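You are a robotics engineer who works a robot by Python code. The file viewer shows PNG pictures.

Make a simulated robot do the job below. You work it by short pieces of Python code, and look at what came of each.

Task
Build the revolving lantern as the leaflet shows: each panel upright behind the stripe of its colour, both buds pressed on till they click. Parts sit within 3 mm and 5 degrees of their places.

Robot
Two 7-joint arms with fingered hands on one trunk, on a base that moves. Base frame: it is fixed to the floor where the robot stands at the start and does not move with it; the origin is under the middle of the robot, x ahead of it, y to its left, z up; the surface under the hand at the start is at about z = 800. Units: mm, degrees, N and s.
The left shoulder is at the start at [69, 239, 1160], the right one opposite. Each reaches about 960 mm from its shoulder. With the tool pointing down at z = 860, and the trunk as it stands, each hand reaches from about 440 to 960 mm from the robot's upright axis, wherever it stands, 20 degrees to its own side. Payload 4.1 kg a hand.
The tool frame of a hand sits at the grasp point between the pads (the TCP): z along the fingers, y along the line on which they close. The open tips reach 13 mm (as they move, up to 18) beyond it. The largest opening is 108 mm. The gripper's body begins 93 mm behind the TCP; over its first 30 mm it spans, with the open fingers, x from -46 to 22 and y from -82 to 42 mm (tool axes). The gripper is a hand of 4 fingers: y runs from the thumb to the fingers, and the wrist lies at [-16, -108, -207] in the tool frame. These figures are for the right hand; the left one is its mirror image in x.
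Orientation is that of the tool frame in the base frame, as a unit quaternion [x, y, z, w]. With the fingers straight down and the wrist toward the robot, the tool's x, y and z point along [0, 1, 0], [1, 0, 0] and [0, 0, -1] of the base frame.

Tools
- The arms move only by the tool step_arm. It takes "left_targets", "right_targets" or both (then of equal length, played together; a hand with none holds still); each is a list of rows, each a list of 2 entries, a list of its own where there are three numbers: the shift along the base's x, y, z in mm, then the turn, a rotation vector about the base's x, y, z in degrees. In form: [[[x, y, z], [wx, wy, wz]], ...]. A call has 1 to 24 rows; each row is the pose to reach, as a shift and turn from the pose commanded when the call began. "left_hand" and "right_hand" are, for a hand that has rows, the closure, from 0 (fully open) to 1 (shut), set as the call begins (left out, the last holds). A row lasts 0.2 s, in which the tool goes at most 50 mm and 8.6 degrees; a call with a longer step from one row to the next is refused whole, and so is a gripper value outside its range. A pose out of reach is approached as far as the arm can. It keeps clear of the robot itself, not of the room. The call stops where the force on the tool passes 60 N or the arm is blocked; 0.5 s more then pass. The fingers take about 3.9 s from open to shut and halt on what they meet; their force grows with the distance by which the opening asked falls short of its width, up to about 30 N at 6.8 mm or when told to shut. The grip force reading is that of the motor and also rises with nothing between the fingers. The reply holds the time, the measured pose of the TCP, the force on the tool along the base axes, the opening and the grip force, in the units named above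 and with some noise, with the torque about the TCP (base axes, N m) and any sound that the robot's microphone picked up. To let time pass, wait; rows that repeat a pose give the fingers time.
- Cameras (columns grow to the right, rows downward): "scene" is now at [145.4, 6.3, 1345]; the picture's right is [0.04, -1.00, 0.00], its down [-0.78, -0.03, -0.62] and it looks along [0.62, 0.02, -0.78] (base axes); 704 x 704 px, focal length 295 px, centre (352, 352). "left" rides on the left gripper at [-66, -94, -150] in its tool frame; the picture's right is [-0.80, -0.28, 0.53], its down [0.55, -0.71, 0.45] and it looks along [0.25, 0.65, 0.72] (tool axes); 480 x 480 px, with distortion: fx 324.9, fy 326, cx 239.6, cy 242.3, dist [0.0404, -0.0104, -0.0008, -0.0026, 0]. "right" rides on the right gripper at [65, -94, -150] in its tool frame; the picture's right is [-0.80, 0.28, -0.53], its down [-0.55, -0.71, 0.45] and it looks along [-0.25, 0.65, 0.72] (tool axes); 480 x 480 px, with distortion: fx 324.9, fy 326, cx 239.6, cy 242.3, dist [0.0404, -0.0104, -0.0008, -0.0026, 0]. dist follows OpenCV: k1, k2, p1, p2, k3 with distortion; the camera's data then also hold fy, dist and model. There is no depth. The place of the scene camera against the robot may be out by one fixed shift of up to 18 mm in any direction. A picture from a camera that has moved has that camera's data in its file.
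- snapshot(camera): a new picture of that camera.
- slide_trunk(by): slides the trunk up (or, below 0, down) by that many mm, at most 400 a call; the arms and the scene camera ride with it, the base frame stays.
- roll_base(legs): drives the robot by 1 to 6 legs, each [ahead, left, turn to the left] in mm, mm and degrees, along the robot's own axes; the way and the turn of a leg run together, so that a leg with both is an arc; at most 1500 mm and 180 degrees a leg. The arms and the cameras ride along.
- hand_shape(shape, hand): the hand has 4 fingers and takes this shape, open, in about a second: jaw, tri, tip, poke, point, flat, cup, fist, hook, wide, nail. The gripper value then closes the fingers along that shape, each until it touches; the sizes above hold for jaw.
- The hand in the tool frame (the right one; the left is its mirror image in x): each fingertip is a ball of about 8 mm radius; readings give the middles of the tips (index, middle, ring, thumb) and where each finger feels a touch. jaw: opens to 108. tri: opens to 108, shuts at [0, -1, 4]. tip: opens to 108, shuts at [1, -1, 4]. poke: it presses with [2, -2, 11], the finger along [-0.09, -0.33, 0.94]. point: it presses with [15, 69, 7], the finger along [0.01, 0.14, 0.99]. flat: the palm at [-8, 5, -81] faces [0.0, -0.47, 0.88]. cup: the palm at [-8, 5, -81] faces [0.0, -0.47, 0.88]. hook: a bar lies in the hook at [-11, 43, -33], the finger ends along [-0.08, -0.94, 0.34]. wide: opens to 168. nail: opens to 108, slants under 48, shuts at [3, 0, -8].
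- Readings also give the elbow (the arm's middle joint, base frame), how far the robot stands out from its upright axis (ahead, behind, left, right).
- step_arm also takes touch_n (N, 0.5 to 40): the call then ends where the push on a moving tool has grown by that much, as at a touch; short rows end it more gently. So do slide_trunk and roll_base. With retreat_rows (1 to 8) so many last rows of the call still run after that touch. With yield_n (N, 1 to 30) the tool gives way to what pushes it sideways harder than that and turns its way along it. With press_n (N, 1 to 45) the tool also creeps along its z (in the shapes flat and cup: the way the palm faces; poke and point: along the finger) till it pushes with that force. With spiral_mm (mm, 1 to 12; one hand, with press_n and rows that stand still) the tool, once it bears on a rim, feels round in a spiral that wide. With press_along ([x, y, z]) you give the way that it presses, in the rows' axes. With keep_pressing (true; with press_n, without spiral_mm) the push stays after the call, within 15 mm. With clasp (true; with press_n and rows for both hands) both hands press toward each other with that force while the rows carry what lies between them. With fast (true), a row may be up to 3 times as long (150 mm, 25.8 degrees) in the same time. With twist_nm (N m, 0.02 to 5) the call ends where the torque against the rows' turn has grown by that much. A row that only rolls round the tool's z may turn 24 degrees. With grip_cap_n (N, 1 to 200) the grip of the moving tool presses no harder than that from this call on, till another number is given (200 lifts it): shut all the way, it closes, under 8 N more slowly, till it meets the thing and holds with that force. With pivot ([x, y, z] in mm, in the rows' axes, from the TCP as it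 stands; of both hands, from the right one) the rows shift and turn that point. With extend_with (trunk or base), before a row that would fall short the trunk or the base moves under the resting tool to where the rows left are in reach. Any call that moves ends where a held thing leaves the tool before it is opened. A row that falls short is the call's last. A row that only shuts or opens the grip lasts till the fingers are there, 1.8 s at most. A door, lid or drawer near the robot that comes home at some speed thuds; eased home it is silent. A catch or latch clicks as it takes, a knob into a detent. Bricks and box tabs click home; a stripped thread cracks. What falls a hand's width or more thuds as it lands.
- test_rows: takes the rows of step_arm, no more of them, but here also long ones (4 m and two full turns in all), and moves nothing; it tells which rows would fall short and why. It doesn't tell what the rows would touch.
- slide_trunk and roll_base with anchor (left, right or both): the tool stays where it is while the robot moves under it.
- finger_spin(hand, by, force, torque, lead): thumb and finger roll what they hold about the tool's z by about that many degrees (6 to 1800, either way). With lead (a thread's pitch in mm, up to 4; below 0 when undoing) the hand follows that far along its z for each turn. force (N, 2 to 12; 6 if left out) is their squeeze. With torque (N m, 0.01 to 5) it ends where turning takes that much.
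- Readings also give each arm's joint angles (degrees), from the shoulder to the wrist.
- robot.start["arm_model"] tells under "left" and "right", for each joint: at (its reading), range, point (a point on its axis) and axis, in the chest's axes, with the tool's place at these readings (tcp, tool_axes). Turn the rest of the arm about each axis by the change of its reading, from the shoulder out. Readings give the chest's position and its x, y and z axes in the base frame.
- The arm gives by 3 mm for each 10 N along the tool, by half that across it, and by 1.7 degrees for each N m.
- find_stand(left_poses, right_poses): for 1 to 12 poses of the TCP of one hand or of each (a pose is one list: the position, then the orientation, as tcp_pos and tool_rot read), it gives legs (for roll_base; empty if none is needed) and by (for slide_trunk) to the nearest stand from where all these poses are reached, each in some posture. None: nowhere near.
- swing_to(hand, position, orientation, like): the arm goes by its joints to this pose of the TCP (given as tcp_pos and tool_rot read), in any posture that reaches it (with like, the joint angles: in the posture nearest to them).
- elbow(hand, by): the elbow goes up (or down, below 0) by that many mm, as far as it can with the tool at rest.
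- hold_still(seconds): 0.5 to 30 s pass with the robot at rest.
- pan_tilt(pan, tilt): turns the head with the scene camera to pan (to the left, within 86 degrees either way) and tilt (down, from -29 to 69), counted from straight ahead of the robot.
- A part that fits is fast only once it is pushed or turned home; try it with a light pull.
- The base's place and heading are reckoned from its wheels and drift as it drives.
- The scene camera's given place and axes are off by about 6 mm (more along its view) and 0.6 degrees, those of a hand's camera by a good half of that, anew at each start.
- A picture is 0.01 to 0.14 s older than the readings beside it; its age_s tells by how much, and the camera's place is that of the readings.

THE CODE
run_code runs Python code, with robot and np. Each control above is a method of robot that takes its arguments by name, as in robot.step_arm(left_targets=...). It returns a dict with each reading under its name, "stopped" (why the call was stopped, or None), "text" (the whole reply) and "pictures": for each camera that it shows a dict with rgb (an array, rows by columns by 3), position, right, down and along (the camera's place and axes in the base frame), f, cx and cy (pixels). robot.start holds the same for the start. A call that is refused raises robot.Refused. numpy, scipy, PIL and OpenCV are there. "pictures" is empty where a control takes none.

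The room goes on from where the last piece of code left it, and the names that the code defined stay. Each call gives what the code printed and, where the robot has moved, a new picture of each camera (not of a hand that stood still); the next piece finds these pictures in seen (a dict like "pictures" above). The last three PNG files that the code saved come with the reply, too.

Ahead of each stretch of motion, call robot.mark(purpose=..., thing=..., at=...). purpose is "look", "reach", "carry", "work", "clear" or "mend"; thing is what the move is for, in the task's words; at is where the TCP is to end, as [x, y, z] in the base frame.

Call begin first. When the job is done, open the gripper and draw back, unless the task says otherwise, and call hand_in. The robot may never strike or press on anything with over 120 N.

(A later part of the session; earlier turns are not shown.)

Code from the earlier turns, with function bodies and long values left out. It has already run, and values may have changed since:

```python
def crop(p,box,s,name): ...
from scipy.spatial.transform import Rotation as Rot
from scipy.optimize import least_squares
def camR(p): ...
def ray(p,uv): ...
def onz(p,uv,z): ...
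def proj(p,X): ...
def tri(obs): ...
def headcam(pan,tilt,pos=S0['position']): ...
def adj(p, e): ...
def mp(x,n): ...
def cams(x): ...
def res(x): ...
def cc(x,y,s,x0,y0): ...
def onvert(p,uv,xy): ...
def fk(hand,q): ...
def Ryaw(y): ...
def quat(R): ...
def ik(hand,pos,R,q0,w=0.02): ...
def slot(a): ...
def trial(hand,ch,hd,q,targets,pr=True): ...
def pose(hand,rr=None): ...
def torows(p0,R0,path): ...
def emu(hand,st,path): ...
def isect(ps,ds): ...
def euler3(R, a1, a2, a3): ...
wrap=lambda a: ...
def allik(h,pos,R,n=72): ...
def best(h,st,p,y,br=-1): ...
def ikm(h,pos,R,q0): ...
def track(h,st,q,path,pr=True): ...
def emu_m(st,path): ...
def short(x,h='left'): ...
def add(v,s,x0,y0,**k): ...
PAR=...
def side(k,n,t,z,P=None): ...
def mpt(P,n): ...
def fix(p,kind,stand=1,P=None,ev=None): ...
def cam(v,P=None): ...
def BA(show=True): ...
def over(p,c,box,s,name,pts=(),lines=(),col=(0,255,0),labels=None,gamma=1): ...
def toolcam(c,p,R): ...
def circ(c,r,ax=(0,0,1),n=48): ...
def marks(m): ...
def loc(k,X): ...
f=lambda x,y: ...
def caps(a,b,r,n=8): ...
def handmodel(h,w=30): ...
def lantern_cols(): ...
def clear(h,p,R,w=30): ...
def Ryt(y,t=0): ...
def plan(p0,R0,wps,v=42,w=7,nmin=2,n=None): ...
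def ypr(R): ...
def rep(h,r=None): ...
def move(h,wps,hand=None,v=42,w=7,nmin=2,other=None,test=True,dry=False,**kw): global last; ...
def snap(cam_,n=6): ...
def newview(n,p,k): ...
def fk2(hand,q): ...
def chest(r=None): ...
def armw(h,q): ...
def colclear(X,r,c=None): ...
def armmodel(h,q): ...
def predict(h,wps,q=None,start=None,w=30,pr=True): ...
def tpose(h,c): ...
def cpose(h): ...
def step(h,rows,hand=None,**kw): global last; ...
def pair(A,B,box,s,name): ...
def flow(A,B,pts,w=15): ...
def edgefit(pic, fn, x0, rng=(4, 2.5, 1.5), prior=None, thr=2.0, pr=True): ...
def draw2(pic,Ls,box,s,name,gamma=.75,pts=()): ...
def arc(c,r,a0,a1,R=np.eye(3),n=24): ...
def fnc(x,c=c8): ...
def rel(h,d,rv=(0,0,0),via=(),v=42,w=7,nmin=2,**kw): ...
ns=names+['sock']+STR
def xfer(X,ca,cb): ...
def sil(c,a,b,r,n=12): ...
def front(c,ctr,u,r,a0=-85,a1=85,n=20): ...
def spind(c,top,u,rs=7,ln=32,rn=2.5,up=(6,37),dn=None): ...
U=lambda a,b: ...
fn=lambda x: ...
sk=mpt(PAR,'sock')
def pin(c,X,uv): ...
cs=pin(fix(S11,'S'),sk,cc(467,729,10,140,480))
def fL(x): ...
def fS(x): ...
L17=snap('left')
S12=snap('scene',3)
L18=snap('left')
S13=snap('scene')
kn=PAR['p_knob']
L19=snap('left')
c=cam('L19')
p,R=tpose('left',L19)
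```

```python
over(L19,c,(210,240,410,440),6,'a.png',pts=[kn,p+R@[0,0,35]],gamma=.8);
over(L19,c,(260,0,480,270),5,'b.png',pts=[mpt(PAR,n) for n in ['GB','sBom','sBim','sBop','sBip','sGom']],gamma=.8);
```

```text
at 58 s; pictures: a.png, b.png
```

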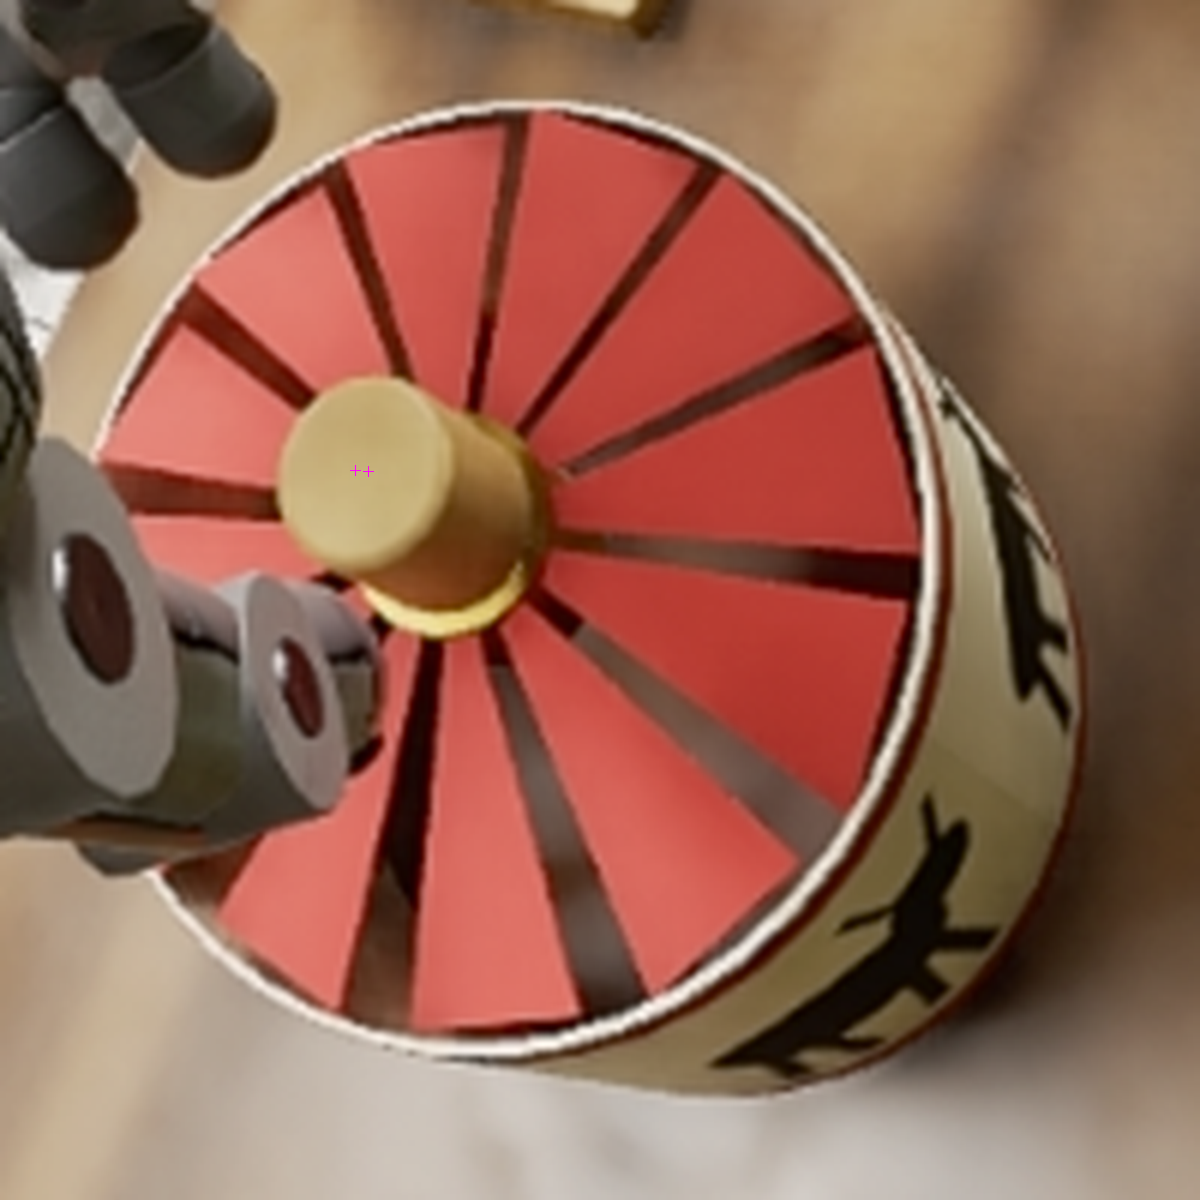

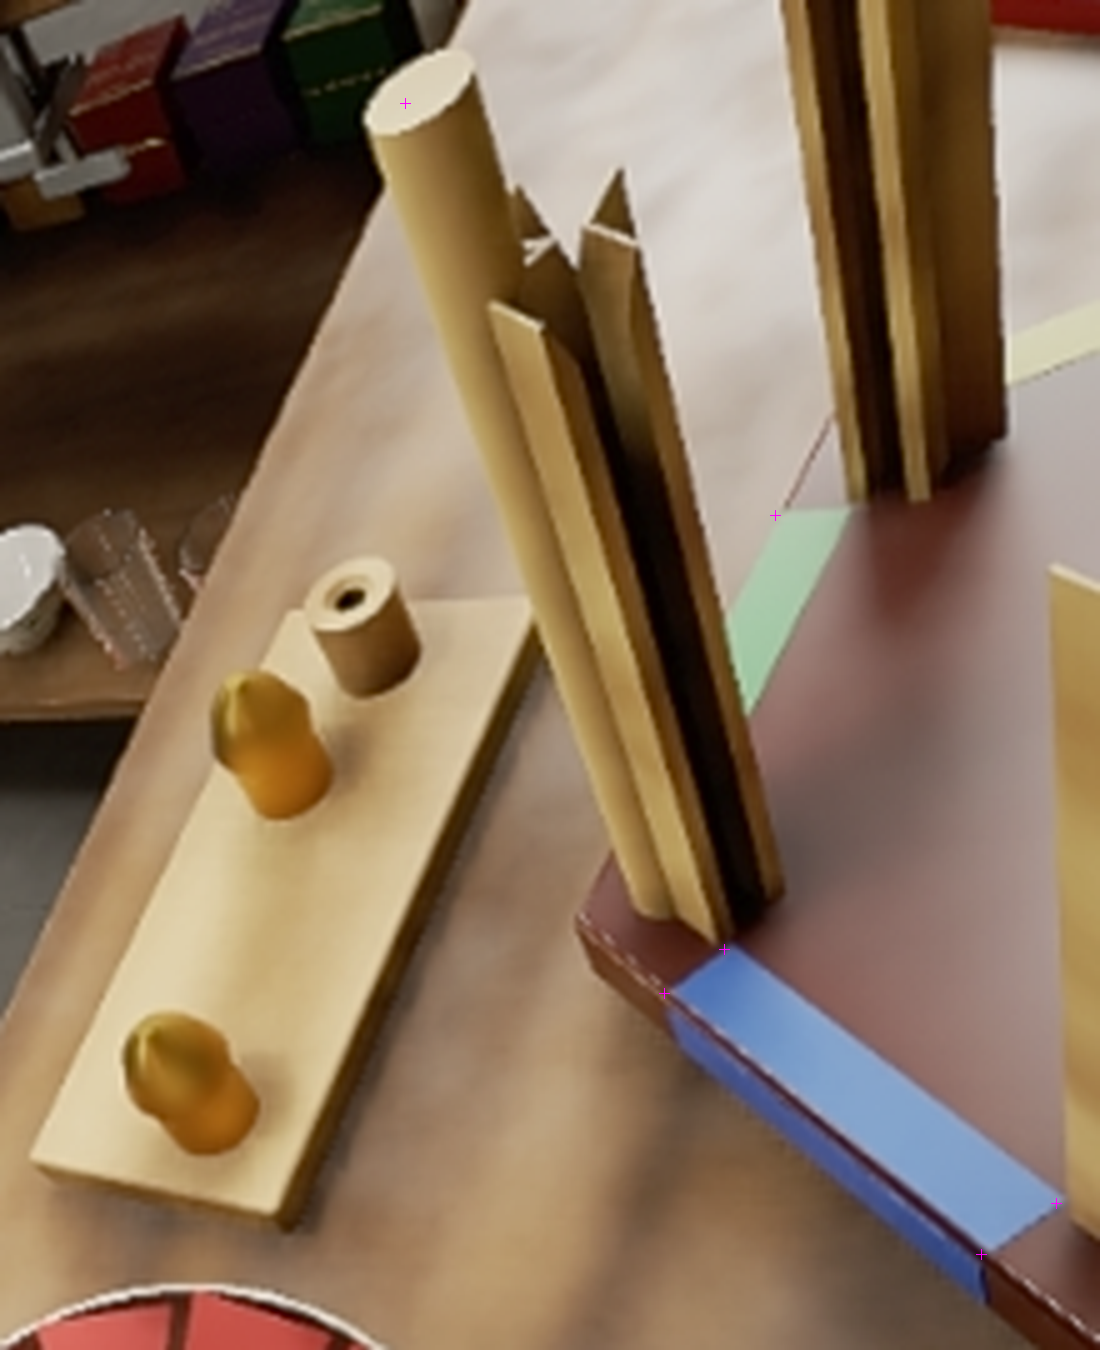

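```python
add('L19',5,260,0,GB=(419,93),sGom=(785,511),sGim=(851,508),sBim=(734,943),sBom=(673,988),sBip=(1066,1199),sBop=(990,1251))
add('L19',6,210,240,knob=(361,472))
BA(['c','geo','st','eL','p_knob'])
kn=PAR['p_knob']; c=cam('L19'); Z=np.array([0,0,1.])
def drum(c,b,u,r,h,top=((-110,120),),bot=((-60,60),)):
    return [front(c,b,u,r,a0,a1,40) for a0,a1 in top]+[front(c,b-h*u,u,r,a0,a1,25) for a0,a1 in bot]
for uv in[(530,100),(941,520),(480,1058),(95,450),(300,175)]:
    print([round(float(np.linalg.norm(onz(c,cc(*uv,6,210,240),z)[:2]-kn[:2])),1) for z in(868,872,876)])
for n,uv in[('bot',(1089,690)),('bot',(760,1095)),('collar',(555,520)),('collar',(440,640)),('knobbase',(528,520)),('knobbase',(440,611))]:
    print(n,[(z,round(float(np.linalg.norm(onz(c,cc(*uv,6,210,240),z)[:2]-kn[:2])),1)) for z in((800,804,808) if n=='bot' else(872,876,880))])
print(np.linalg.norm(onz(c,cc(375,377,6,210,240),898)-onz(c,cc(350,571,6,210,240),898)))
nt=tri([(cam('L18'),cc(458,656,5,200,200)),(cs,cc(331,408,10,140,480))]); print(nt)
```

```text
S0 rms 0.30 [-0.64 -0.17  0.12  0.01  0.02  0.  ] []
S1 rms 0.25 [ 0.14  0.14  0.25  0.02 -0.02 -0.01] [('OY', [0.2, 0.9])]
L0 rms 0.45 [ 0.54  0.94  0.25  0.06 -0.07  0.03] [('OY', [1.0, 0.8]), ('YG', [-0.9, 0.0])]
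L1 rms 0.37 [ 0.35 -0.55 -0.15 -0.01 -0.02  0.05] [('OY', [1.2, -1.0])]
S3 rms 0.29 [ 0.73 -0.06 -0.23 -0.1   0.03 -0.05] []
R2 rms 0.29 [-0.24  0.17 -0.23  0.03  0.02 -0.02] []
L2 rms 0.17 [-0.2   0.39  0.16 -0.03  0.02  0.02] []
L3 rms 0.33 [-0.22 -0.45  0.05  0.03 -0.06  0.01] [('BP', [-0.2, -1.1])]
L4 rms 0.32 [ 0.31 -0.15 -0.09 -0.01 -0.02  0.02] [('budR', [-0.9, 0.8])]
L5 rms 0.25 [-0.32  0.17  0.27 -0.04  0.02  0.08] []
L8 rms 0.27 [ 0.21  0.53 -0.18  0.06 -0.02 -0.02] []
L9 rms 0.16 [-0.78 -0.26 -0.43 -0.03  0.13  0.01] []
L12 rms 0.16 [ 0.42 -0.07  0.05 -0.04  0.08 -0.01] []
L16 rms 0.15 [ 0.05 -0.89 -0.35  0.03  0.05 -0.08] []
L18 rms 0.14 [ 0.26  0.39 -0.1   0.01 -0.04 -0.04] []
L19 rms 0.16 [-0.77  0.2   0.32 -0.07 -0.02 -0.06] []
c [553.68 584.22  -9.37] +- [0.59 0.62 0.1 ]
geo [103.18 978.18 848.32 997.25] +- [0.21 2.25 2.32 2.26]
st [ 90.31 102.26  34.01 827.23] +- [0.18 0.21 0.08 2.31]
eL [-0.31  2.58 -4.41 -0.15  0.13  0.05] +- [1.21 1.03 1.78 0.07 0.07 0.09]
p_knob [678.57 782.16 898.68] +- [0.85 0.73 2.38]
[58.9, 57.0, 55.2]
[54.1, 55.0, 55.9]
[54.9, 55.1, 55.3]
[61.1, 57.9, 54.7]
[60.3, 57.4, 54.5]
bot [(800, 55.8), (804, 56.5), (808, 57.3)]
bot [(800, 55.3), (804, 55.6), (808, 56.0)]
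collar [(872, 11.7), (876, 13.3), (880, 15.1)]
collar [(872, 12.7), (876, 13.3), (880, 14.2)]
knobbase [(872, 8.3), (876, 10.0), (880, 11.8)]
knobbase [(872, 9.5), (876, 10.0), (880, 11.0)]
21.62075471639609
(array([553.28, 584.2 , 948.74]), [array([-0.1, -0.1]), array([-0. ,  0.1])])
at 58 s; pictures: none, as the robot has not moved
```

```python
def tposev(h,c):
    # tool pose from a corrected camera
    e=PAR['e'+h[0].upper()]; Rn=Rot.from_rotvec(np.radians(e[3:])).as_matrix()@camR(c); q=dict(position=c['position']-Rn.T@e[:3],right=Rn[0],down=Rn[1],along=Rn[2]); return tpose(h,q)
p,R=tposev('left',c); print(p,ypr(R))
d=np.array([kn[0],kn[1],894.5])-R@[0.3,-0.5,0]-p; print(d)
rel('left',d,via=[([d[0],d[1],-20],[0,0,0])],v=16)
L20=snap('left',3)
step('left',[[0,0,0]],hand=1.0,grip_cap_n=14)
L21=snap('left',3); pair(L20,L21,(150,220,380,450),3,'a.png')
```

```text
[676.81 781.82 934.84] [-44.88  -0.04   0.07]
[  1.91  -0.22 -40.34]
left t 60.2 stop None [679.4 781.  895.3] ypr [-44.97   0.     0.  ] F [0.7, 0.5, 0.0] T [0.01, 0.01, -0.03] w 43.1 gf 0.1 q [ 70.  47. -74.  56. 119. -54. -56.] tips [[-10.2, 29.0, 4.5], [9.5, 30.8, 4.4], [26.5, -8.6, -60.1], [2.6, -29.3, 3.2]]
   > left joints allow a turn about the tool's z of: [10.0, -20.0]
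left t 62.3 stop None [679.4 781.  895.3] ypr [-44.97   0.11   0.04] F [0.1, -0.4, -0.1] T [0.0, 0.0, 0.0] w 0.0 gf 8.3 q [ 70.  47. -74.  56. 119. -54. -56.] tips [[-8.9, 4.9, 4.9], [8.6, 3.9, 5.1], [26.5, -8.6, -60.1], [-1.0, -8.6, 3.2]]
   > left_mean force: [0.04, -0.14, 0.03]
   > right_mean force: [0.07, -0.02, 0.12]
   > left joints allow a turn about the tool's z of: [10.0, -20.0]
at 62 s; pictures: scene, left, a.png
```

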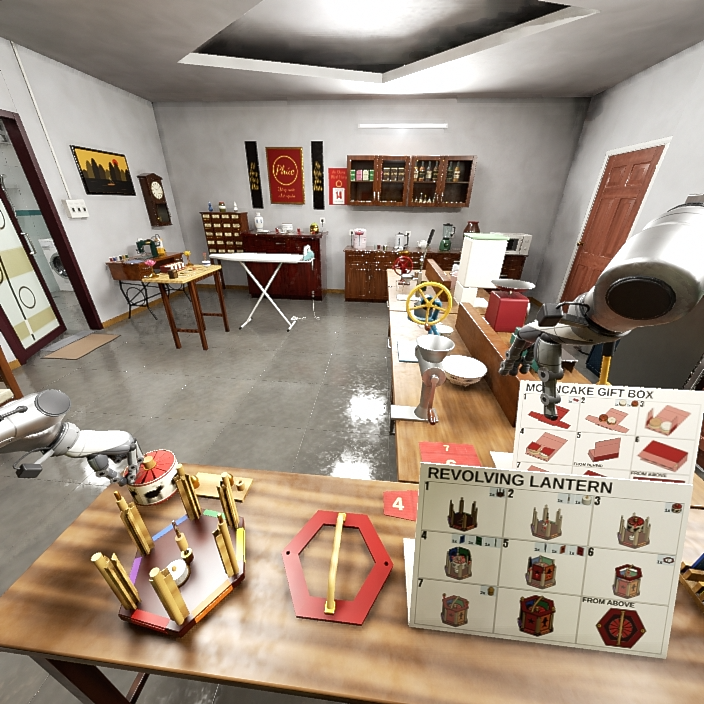

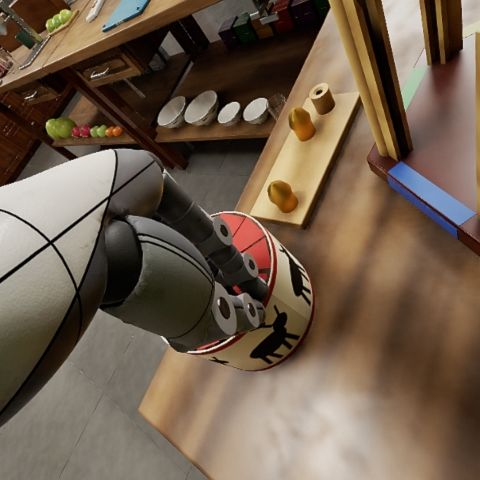

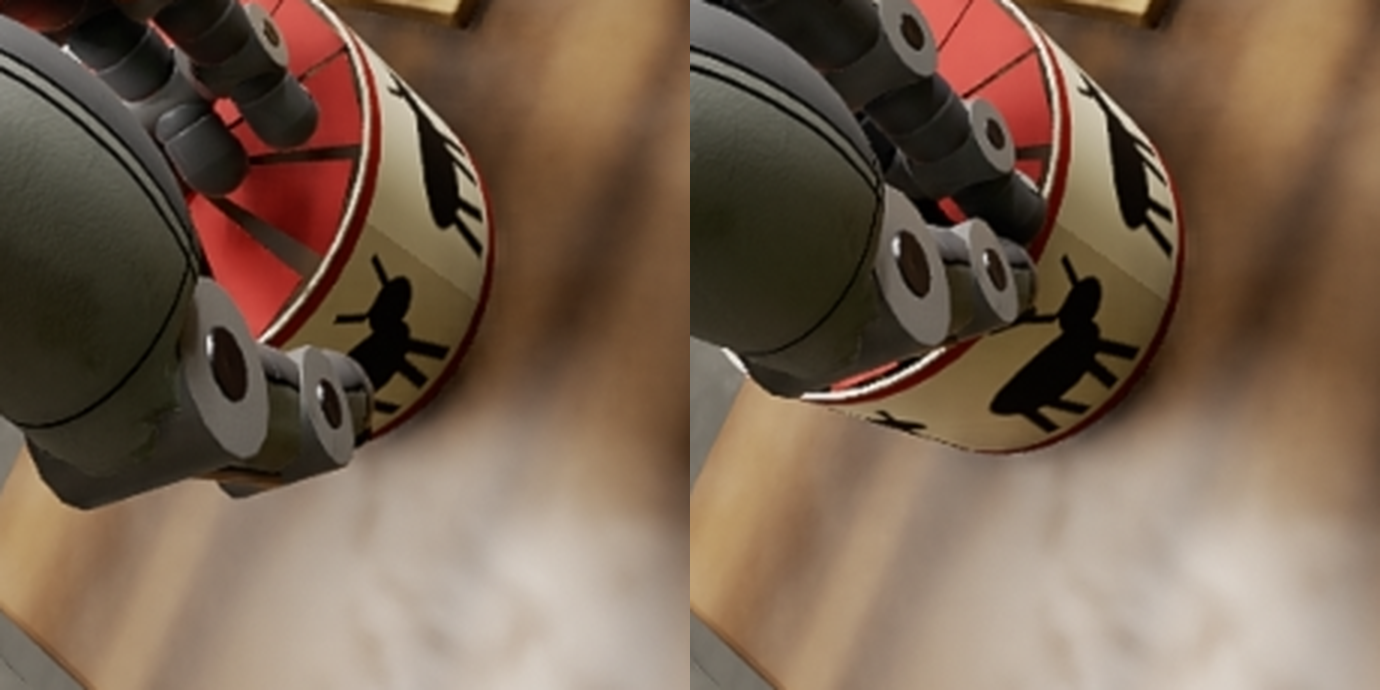

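```python
L21=snap('left'); S14=snap('scene'); c=fix(L21,'L'); p,R=tposev('left',c)
b0=onz(cs,(150,461),898.7); print(b0)
g=[onz(c,u,801) for u in[(314,305),(300,345),(262,370)]]
s_=least_squares(lambda x:[np.linalg.norm(q[:2]-x)-55.5 for q in g],b0[:2]); print(s_.x)
fn=lambda x:drum(c,np.array([x[0],x[1],875.5]),Z,55.5,74.5,top=((75,120),),bot=((-55,60),))
x=edgefit(L21,fn,s_.x)
draw2(L21,fn(x),(130,60,480,400),4,'a.png',pts=[proj(c,mpt(PAR,n)) for n in ['sBom','sBim','sBop','sBip','sGom']]+[proj(c,[*x,898.7])])
pair(S13,S14,(80,430,270,580),4,'b.png')
kn2=np.array([*x,898.7])
```

```text
[730.05 757.3  898.7 ]
[735.06 767.44]
fit [737.01 769.07] +- [0.14 0.09] n 59 / 65 med 0.53 rms 0.65
at 62 s; pictures: a.png, b.png
```

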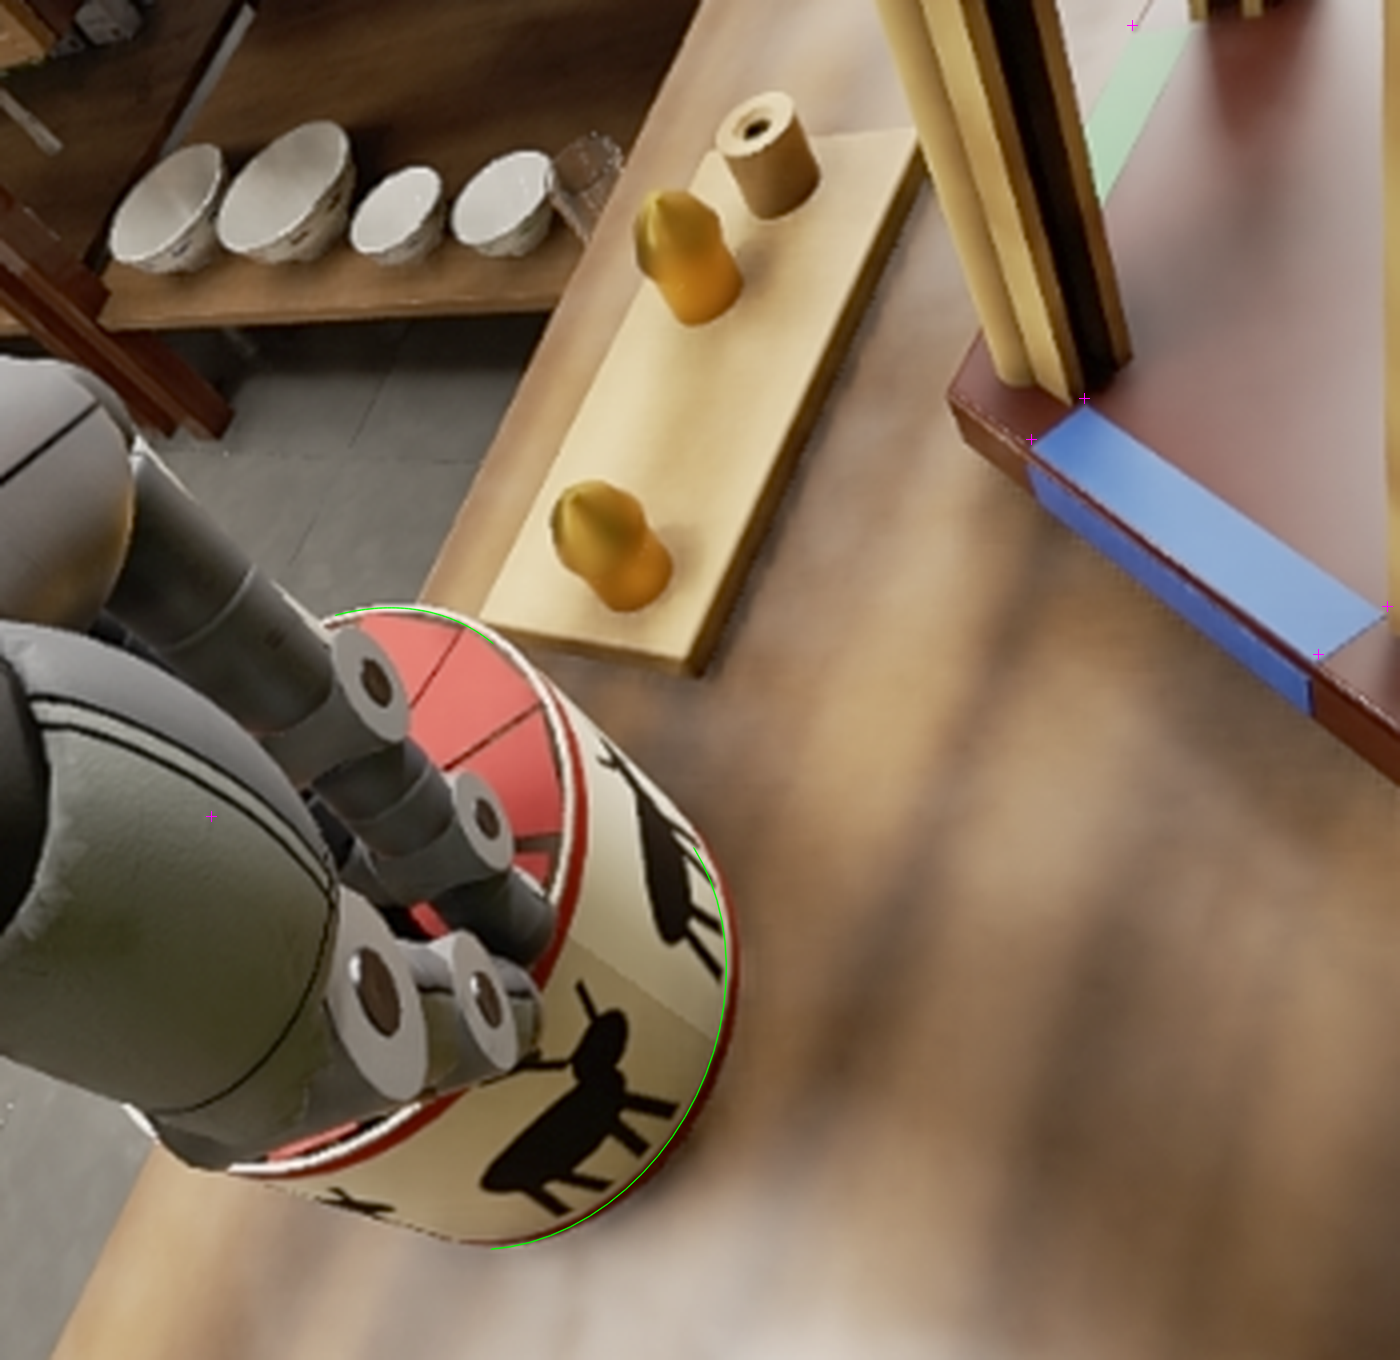

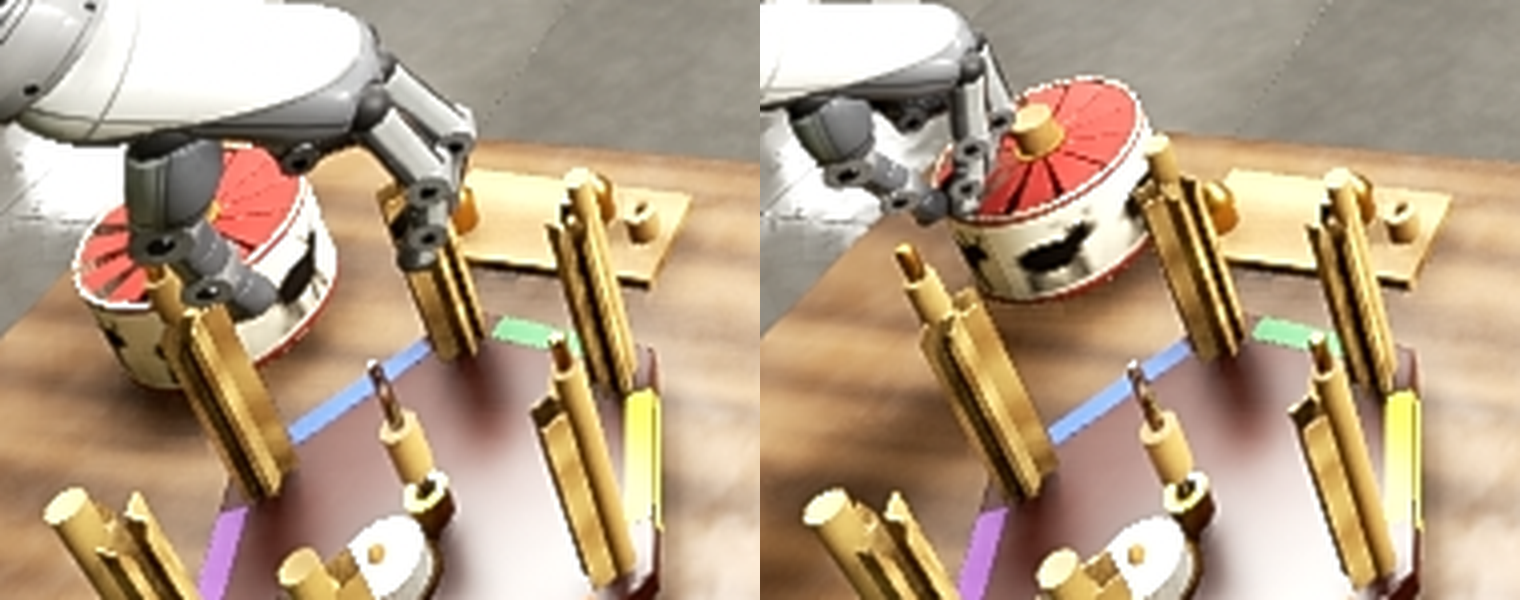

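```python
print(onz(cs,cc(1031-760,117,4,80,430),898.7))
robot.mark(purpose="mend",thing="drum",at=[735,766,894])
predict('left',[([735,766,925],Ryt(-38)),([735,766,893],Ryt(-38)),([735,766,1100],Ryt(-38))],w=42)
move('left',[([684,780,922],Ryt(-44)),([710,773,934],Ryt(-41)),([735,766,922],Ryt(-38))],hand=0.6,v=14)
L22=snap('left'); newview('L22',L22,'L'); c=cam('L22'); p,R=tposev('left',c)
over(L22,c,(200,230,400,430),5,'a.png',pts=[p+R@[0.3,-.5,p[2]-898.7]],gamma=.8);
over(L22,c,(300,0,480,300),4,'b.png',pts=[mpt(PAR,n) for n in ['GB','sBom','sBim','sBop','sBip','sGom']],gamma=.8);
```

```text
[735.12 766.23 898.7 ]
  pred [735. 766. 925.] [ 75.  38. -73.  40. 118. -56. -52.] elbow [ 344.  737. 1211.] arm 152 hand 105 leaflet 571
  pred [735. 766. 893.] [ 73.  34. -71.  34. 117. -56. -57.] elbow [ 354.  719. 1192.] arm 135 hand 90 leaflet 554
  pred [ 735.  766. 1100.] [ 88.  46. -74.  48. 119. -65. -42.] elbow [ 328.  756. 1308.] arm 147 hand 98 leaflet 563
left t 65.3 stop None [737.4 765.8 919.7] ypr [-38.2    0.05   0.15] F [0.0, 0.1, -0.3] T [0.06, 0.02, 0.02] w 44.1 gf 0.1 q [ 75.  39. -74.  43. 117. -54. -51.] tips [[-8.8, 29.1, 4.5], [7.6, 29.1, 4.2], [26.5, -8.6, -60.1], [1.6, -29.5, 2.5]]
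   > left joints allow a turn about the tool's z of: [0.0, -20.0]
at 65 s; pictures: scene, left, a.png, b.png
```

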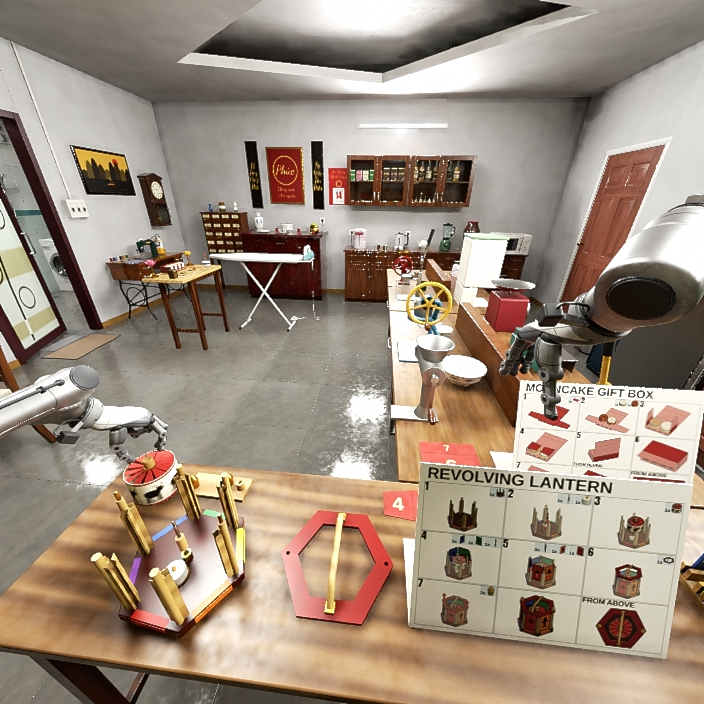

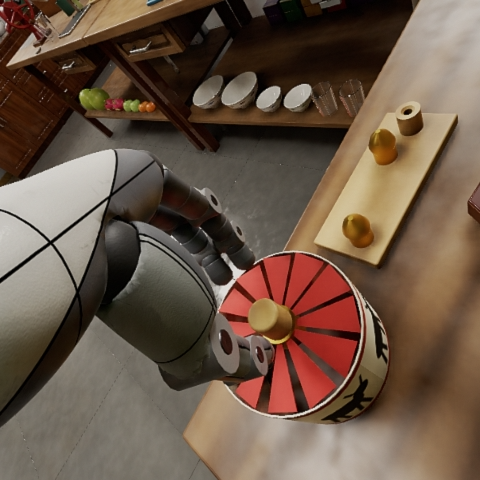

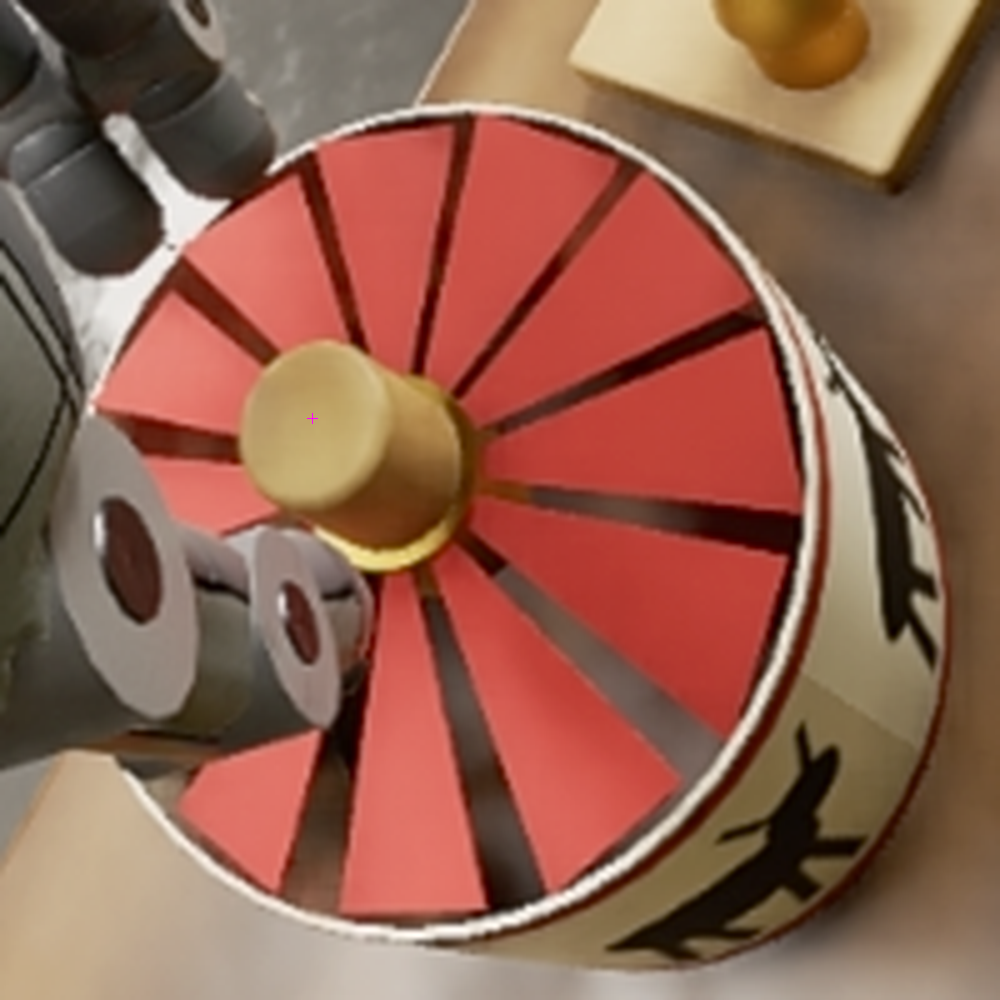

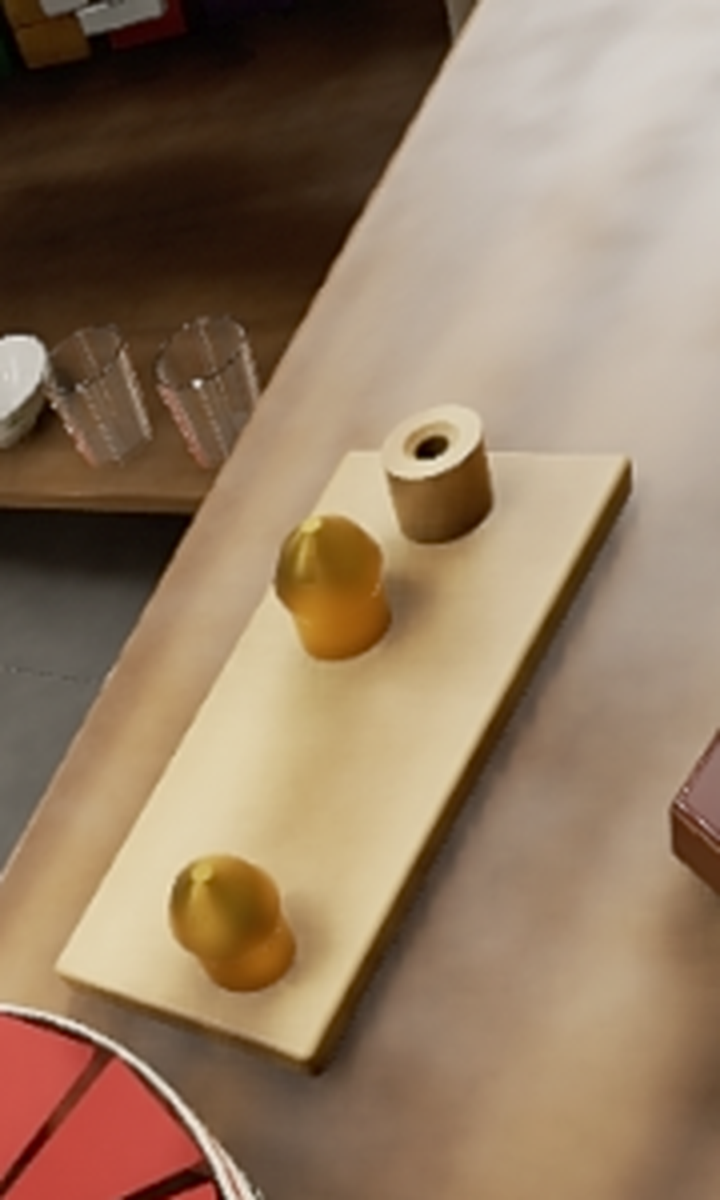

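```python
kn=onz(c,cc(316,425,5,200,230),898.7); d=np.array([kn[0],kn[1],894.5])-R@[0.3,-0.5,0]-p; print(kn,p,d)
rel('left',d,via=[([d[0],d[1],-12],[0,0,0])],v=14)
L23=snap('left',3); c=fix(L23,'L'); p,R=tposev('left',c); u=proj(c,kn); col=L23['rgb'][int(u[1])-3:int(u[1])+4,int(u[0])-3:int(u[0])+4].mean((0,1)); print(u,col)
assert col[1]>0.7*col[0] and col[2]<0.75*col[0]
step('left',[[0,0,0]],hand=1.0,grip_cap_n=14)
L24=snap('left',3); pair(L23,L24,(150,220,380,450),3,'a.png')
```

```text
[734.12 767.46 898.7 ] [735.18 766.28 921.2 ] [ -0.85   0.64 -26.7 ]
left t 66.6 stop None [735.6 765.8 894.5] ypr [-38.2    0.05   0.15] F [-0.3, -0.2, 0.5] T [0.01, -0.01, 0.0] w 44.1 gf 0.1 q [ 73.  36. -72.  39. 117. -54. -54.] tips [[-8.8, 29.1, 4.5], [7.6, 29.1, 4.2], [26.5, -8.6, -60.1], [1.6, -29.5, 2.5]]
   > left joints allow a turn about the tool's z of: [0.0, -20.0]
[239.19 299.52] [185.2  157.92  98.76]
left t 68.9 stop None [735.3 766.  894.1] ypr [-38.2    0.05   0.15] F [0.3, 0.0, -0.1] T [0.04, -0.05, -0.01] w 16.1 gf 10.0 q [ 73.  36. -72.  39. 117. -54. -54.] tips [[-9.0, 14.1, 3.8], [8.7, 12.7, 4.0], [26.5, -7.0, -63.9], [0.1, -16.6, 3.2]]
   > left_mean force: [0.03, 0.03, -0.04]
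   > left_touch: [[-5.5, 8.8, 4.0], [6.3, 7.9, 3.8], -, [-0.1, -10.5, 2.8]]
   > right_mean force: [-0.03, 0.05, -0.08]
   > left joints allow a turn about the tool's z of: [0.0, -20.0]
at 69 s; pictures: scene, left, a.png
```

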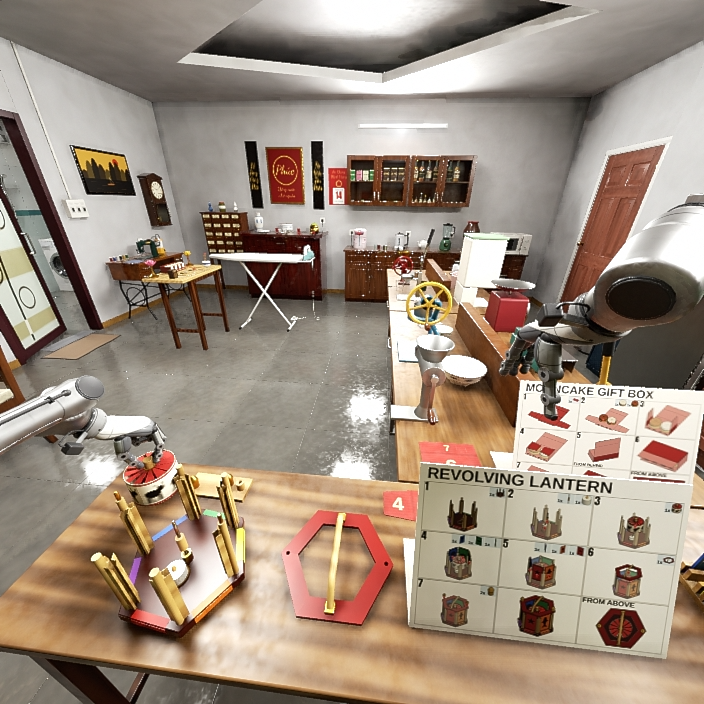

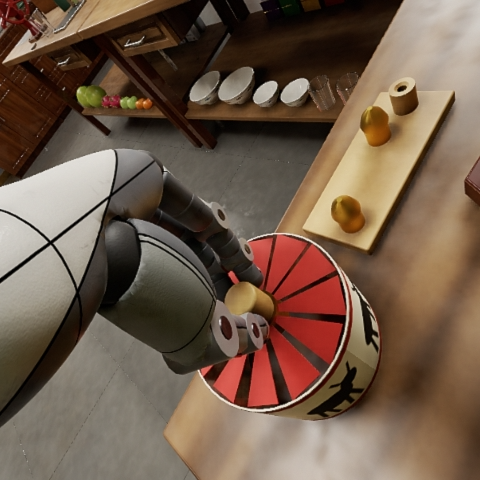

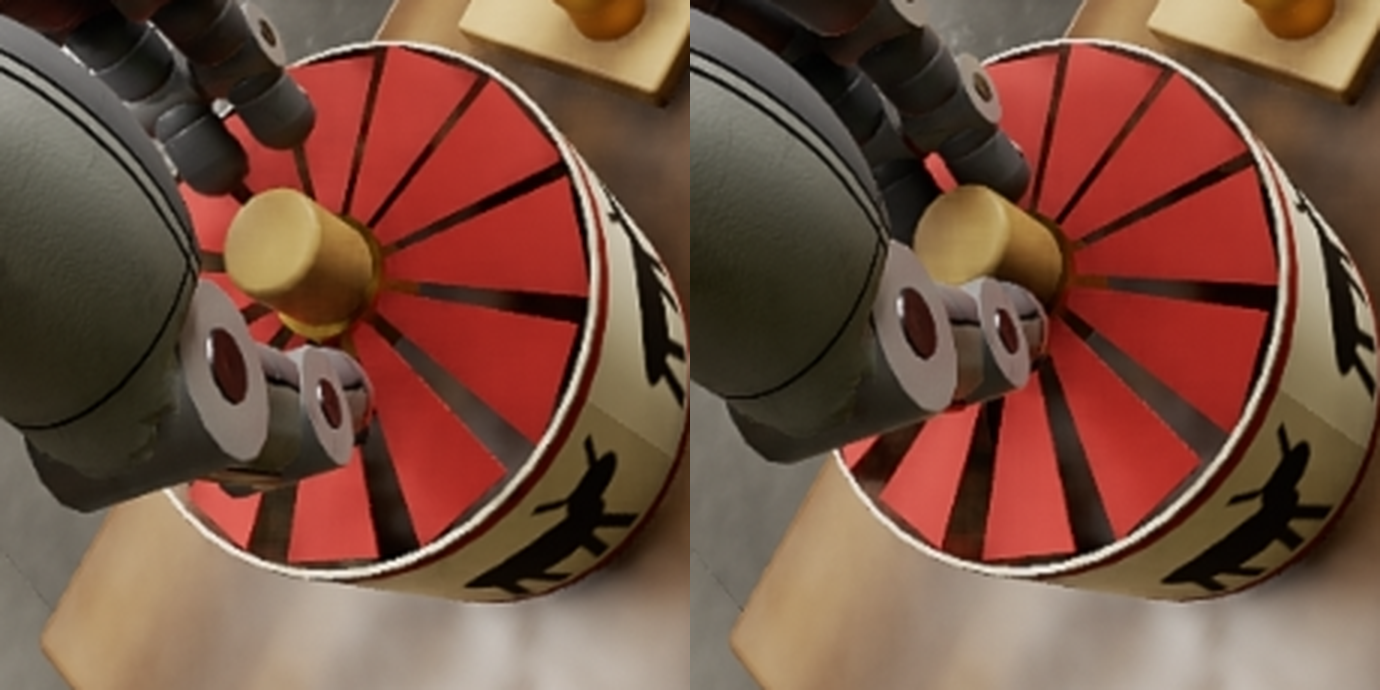

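```python
nt=np.array([553.3,584.2,948.7])
robot.mark(purpose="carry",thing="drum",at=[553,584,965])
move('left',[([735,766,950],Ryt(-38)),([715,745,1085],Ryt(-41)),([630,660,1122],Ryt(-48)),([556,586,1105],Ryt(-55)),([553.5,584,1052],Ryt(-55))],v=36)
L25=snap('left'); newview('L25',L25,'L'); c=cam('L25'); p,R=tposev('left',c); S15=snap('scene')
over(L25,c,(180,180,480,480),4.5,'a.png',pts=[mpt(PAR,n) for n in ns+['OYp']],gamma=.8);
crop(S15,(70,420,270,640),5,'b.png')
```

```text
left t 73.3 stop None [ 553.6  582.9 1052.8] ypr [-54.47   0.07  -0.22] F [-0.8, 0.2, 0.1] T [0.05, 0.03, 0.01] w 14.2 gf 9.7 q [ 87.  68. -85. 117. 106. -41. -14.] tips [[-9.2, 12.6, 4.0], [9.6, 12.4, 4.1], [26.9, -4.9, -71.2], [0.1, -16.6, 3.2]]
   > left_touch: [[-7.0, 8.9, 4.3], [5.7, 8.2, 3.7], -, [-0.1, -11.2, 2.2]]
   > left joints allow a turn about the tool's z of: [170.0, -160.0]
at 73 s; pictures: scene, left, a.png, b.png
```

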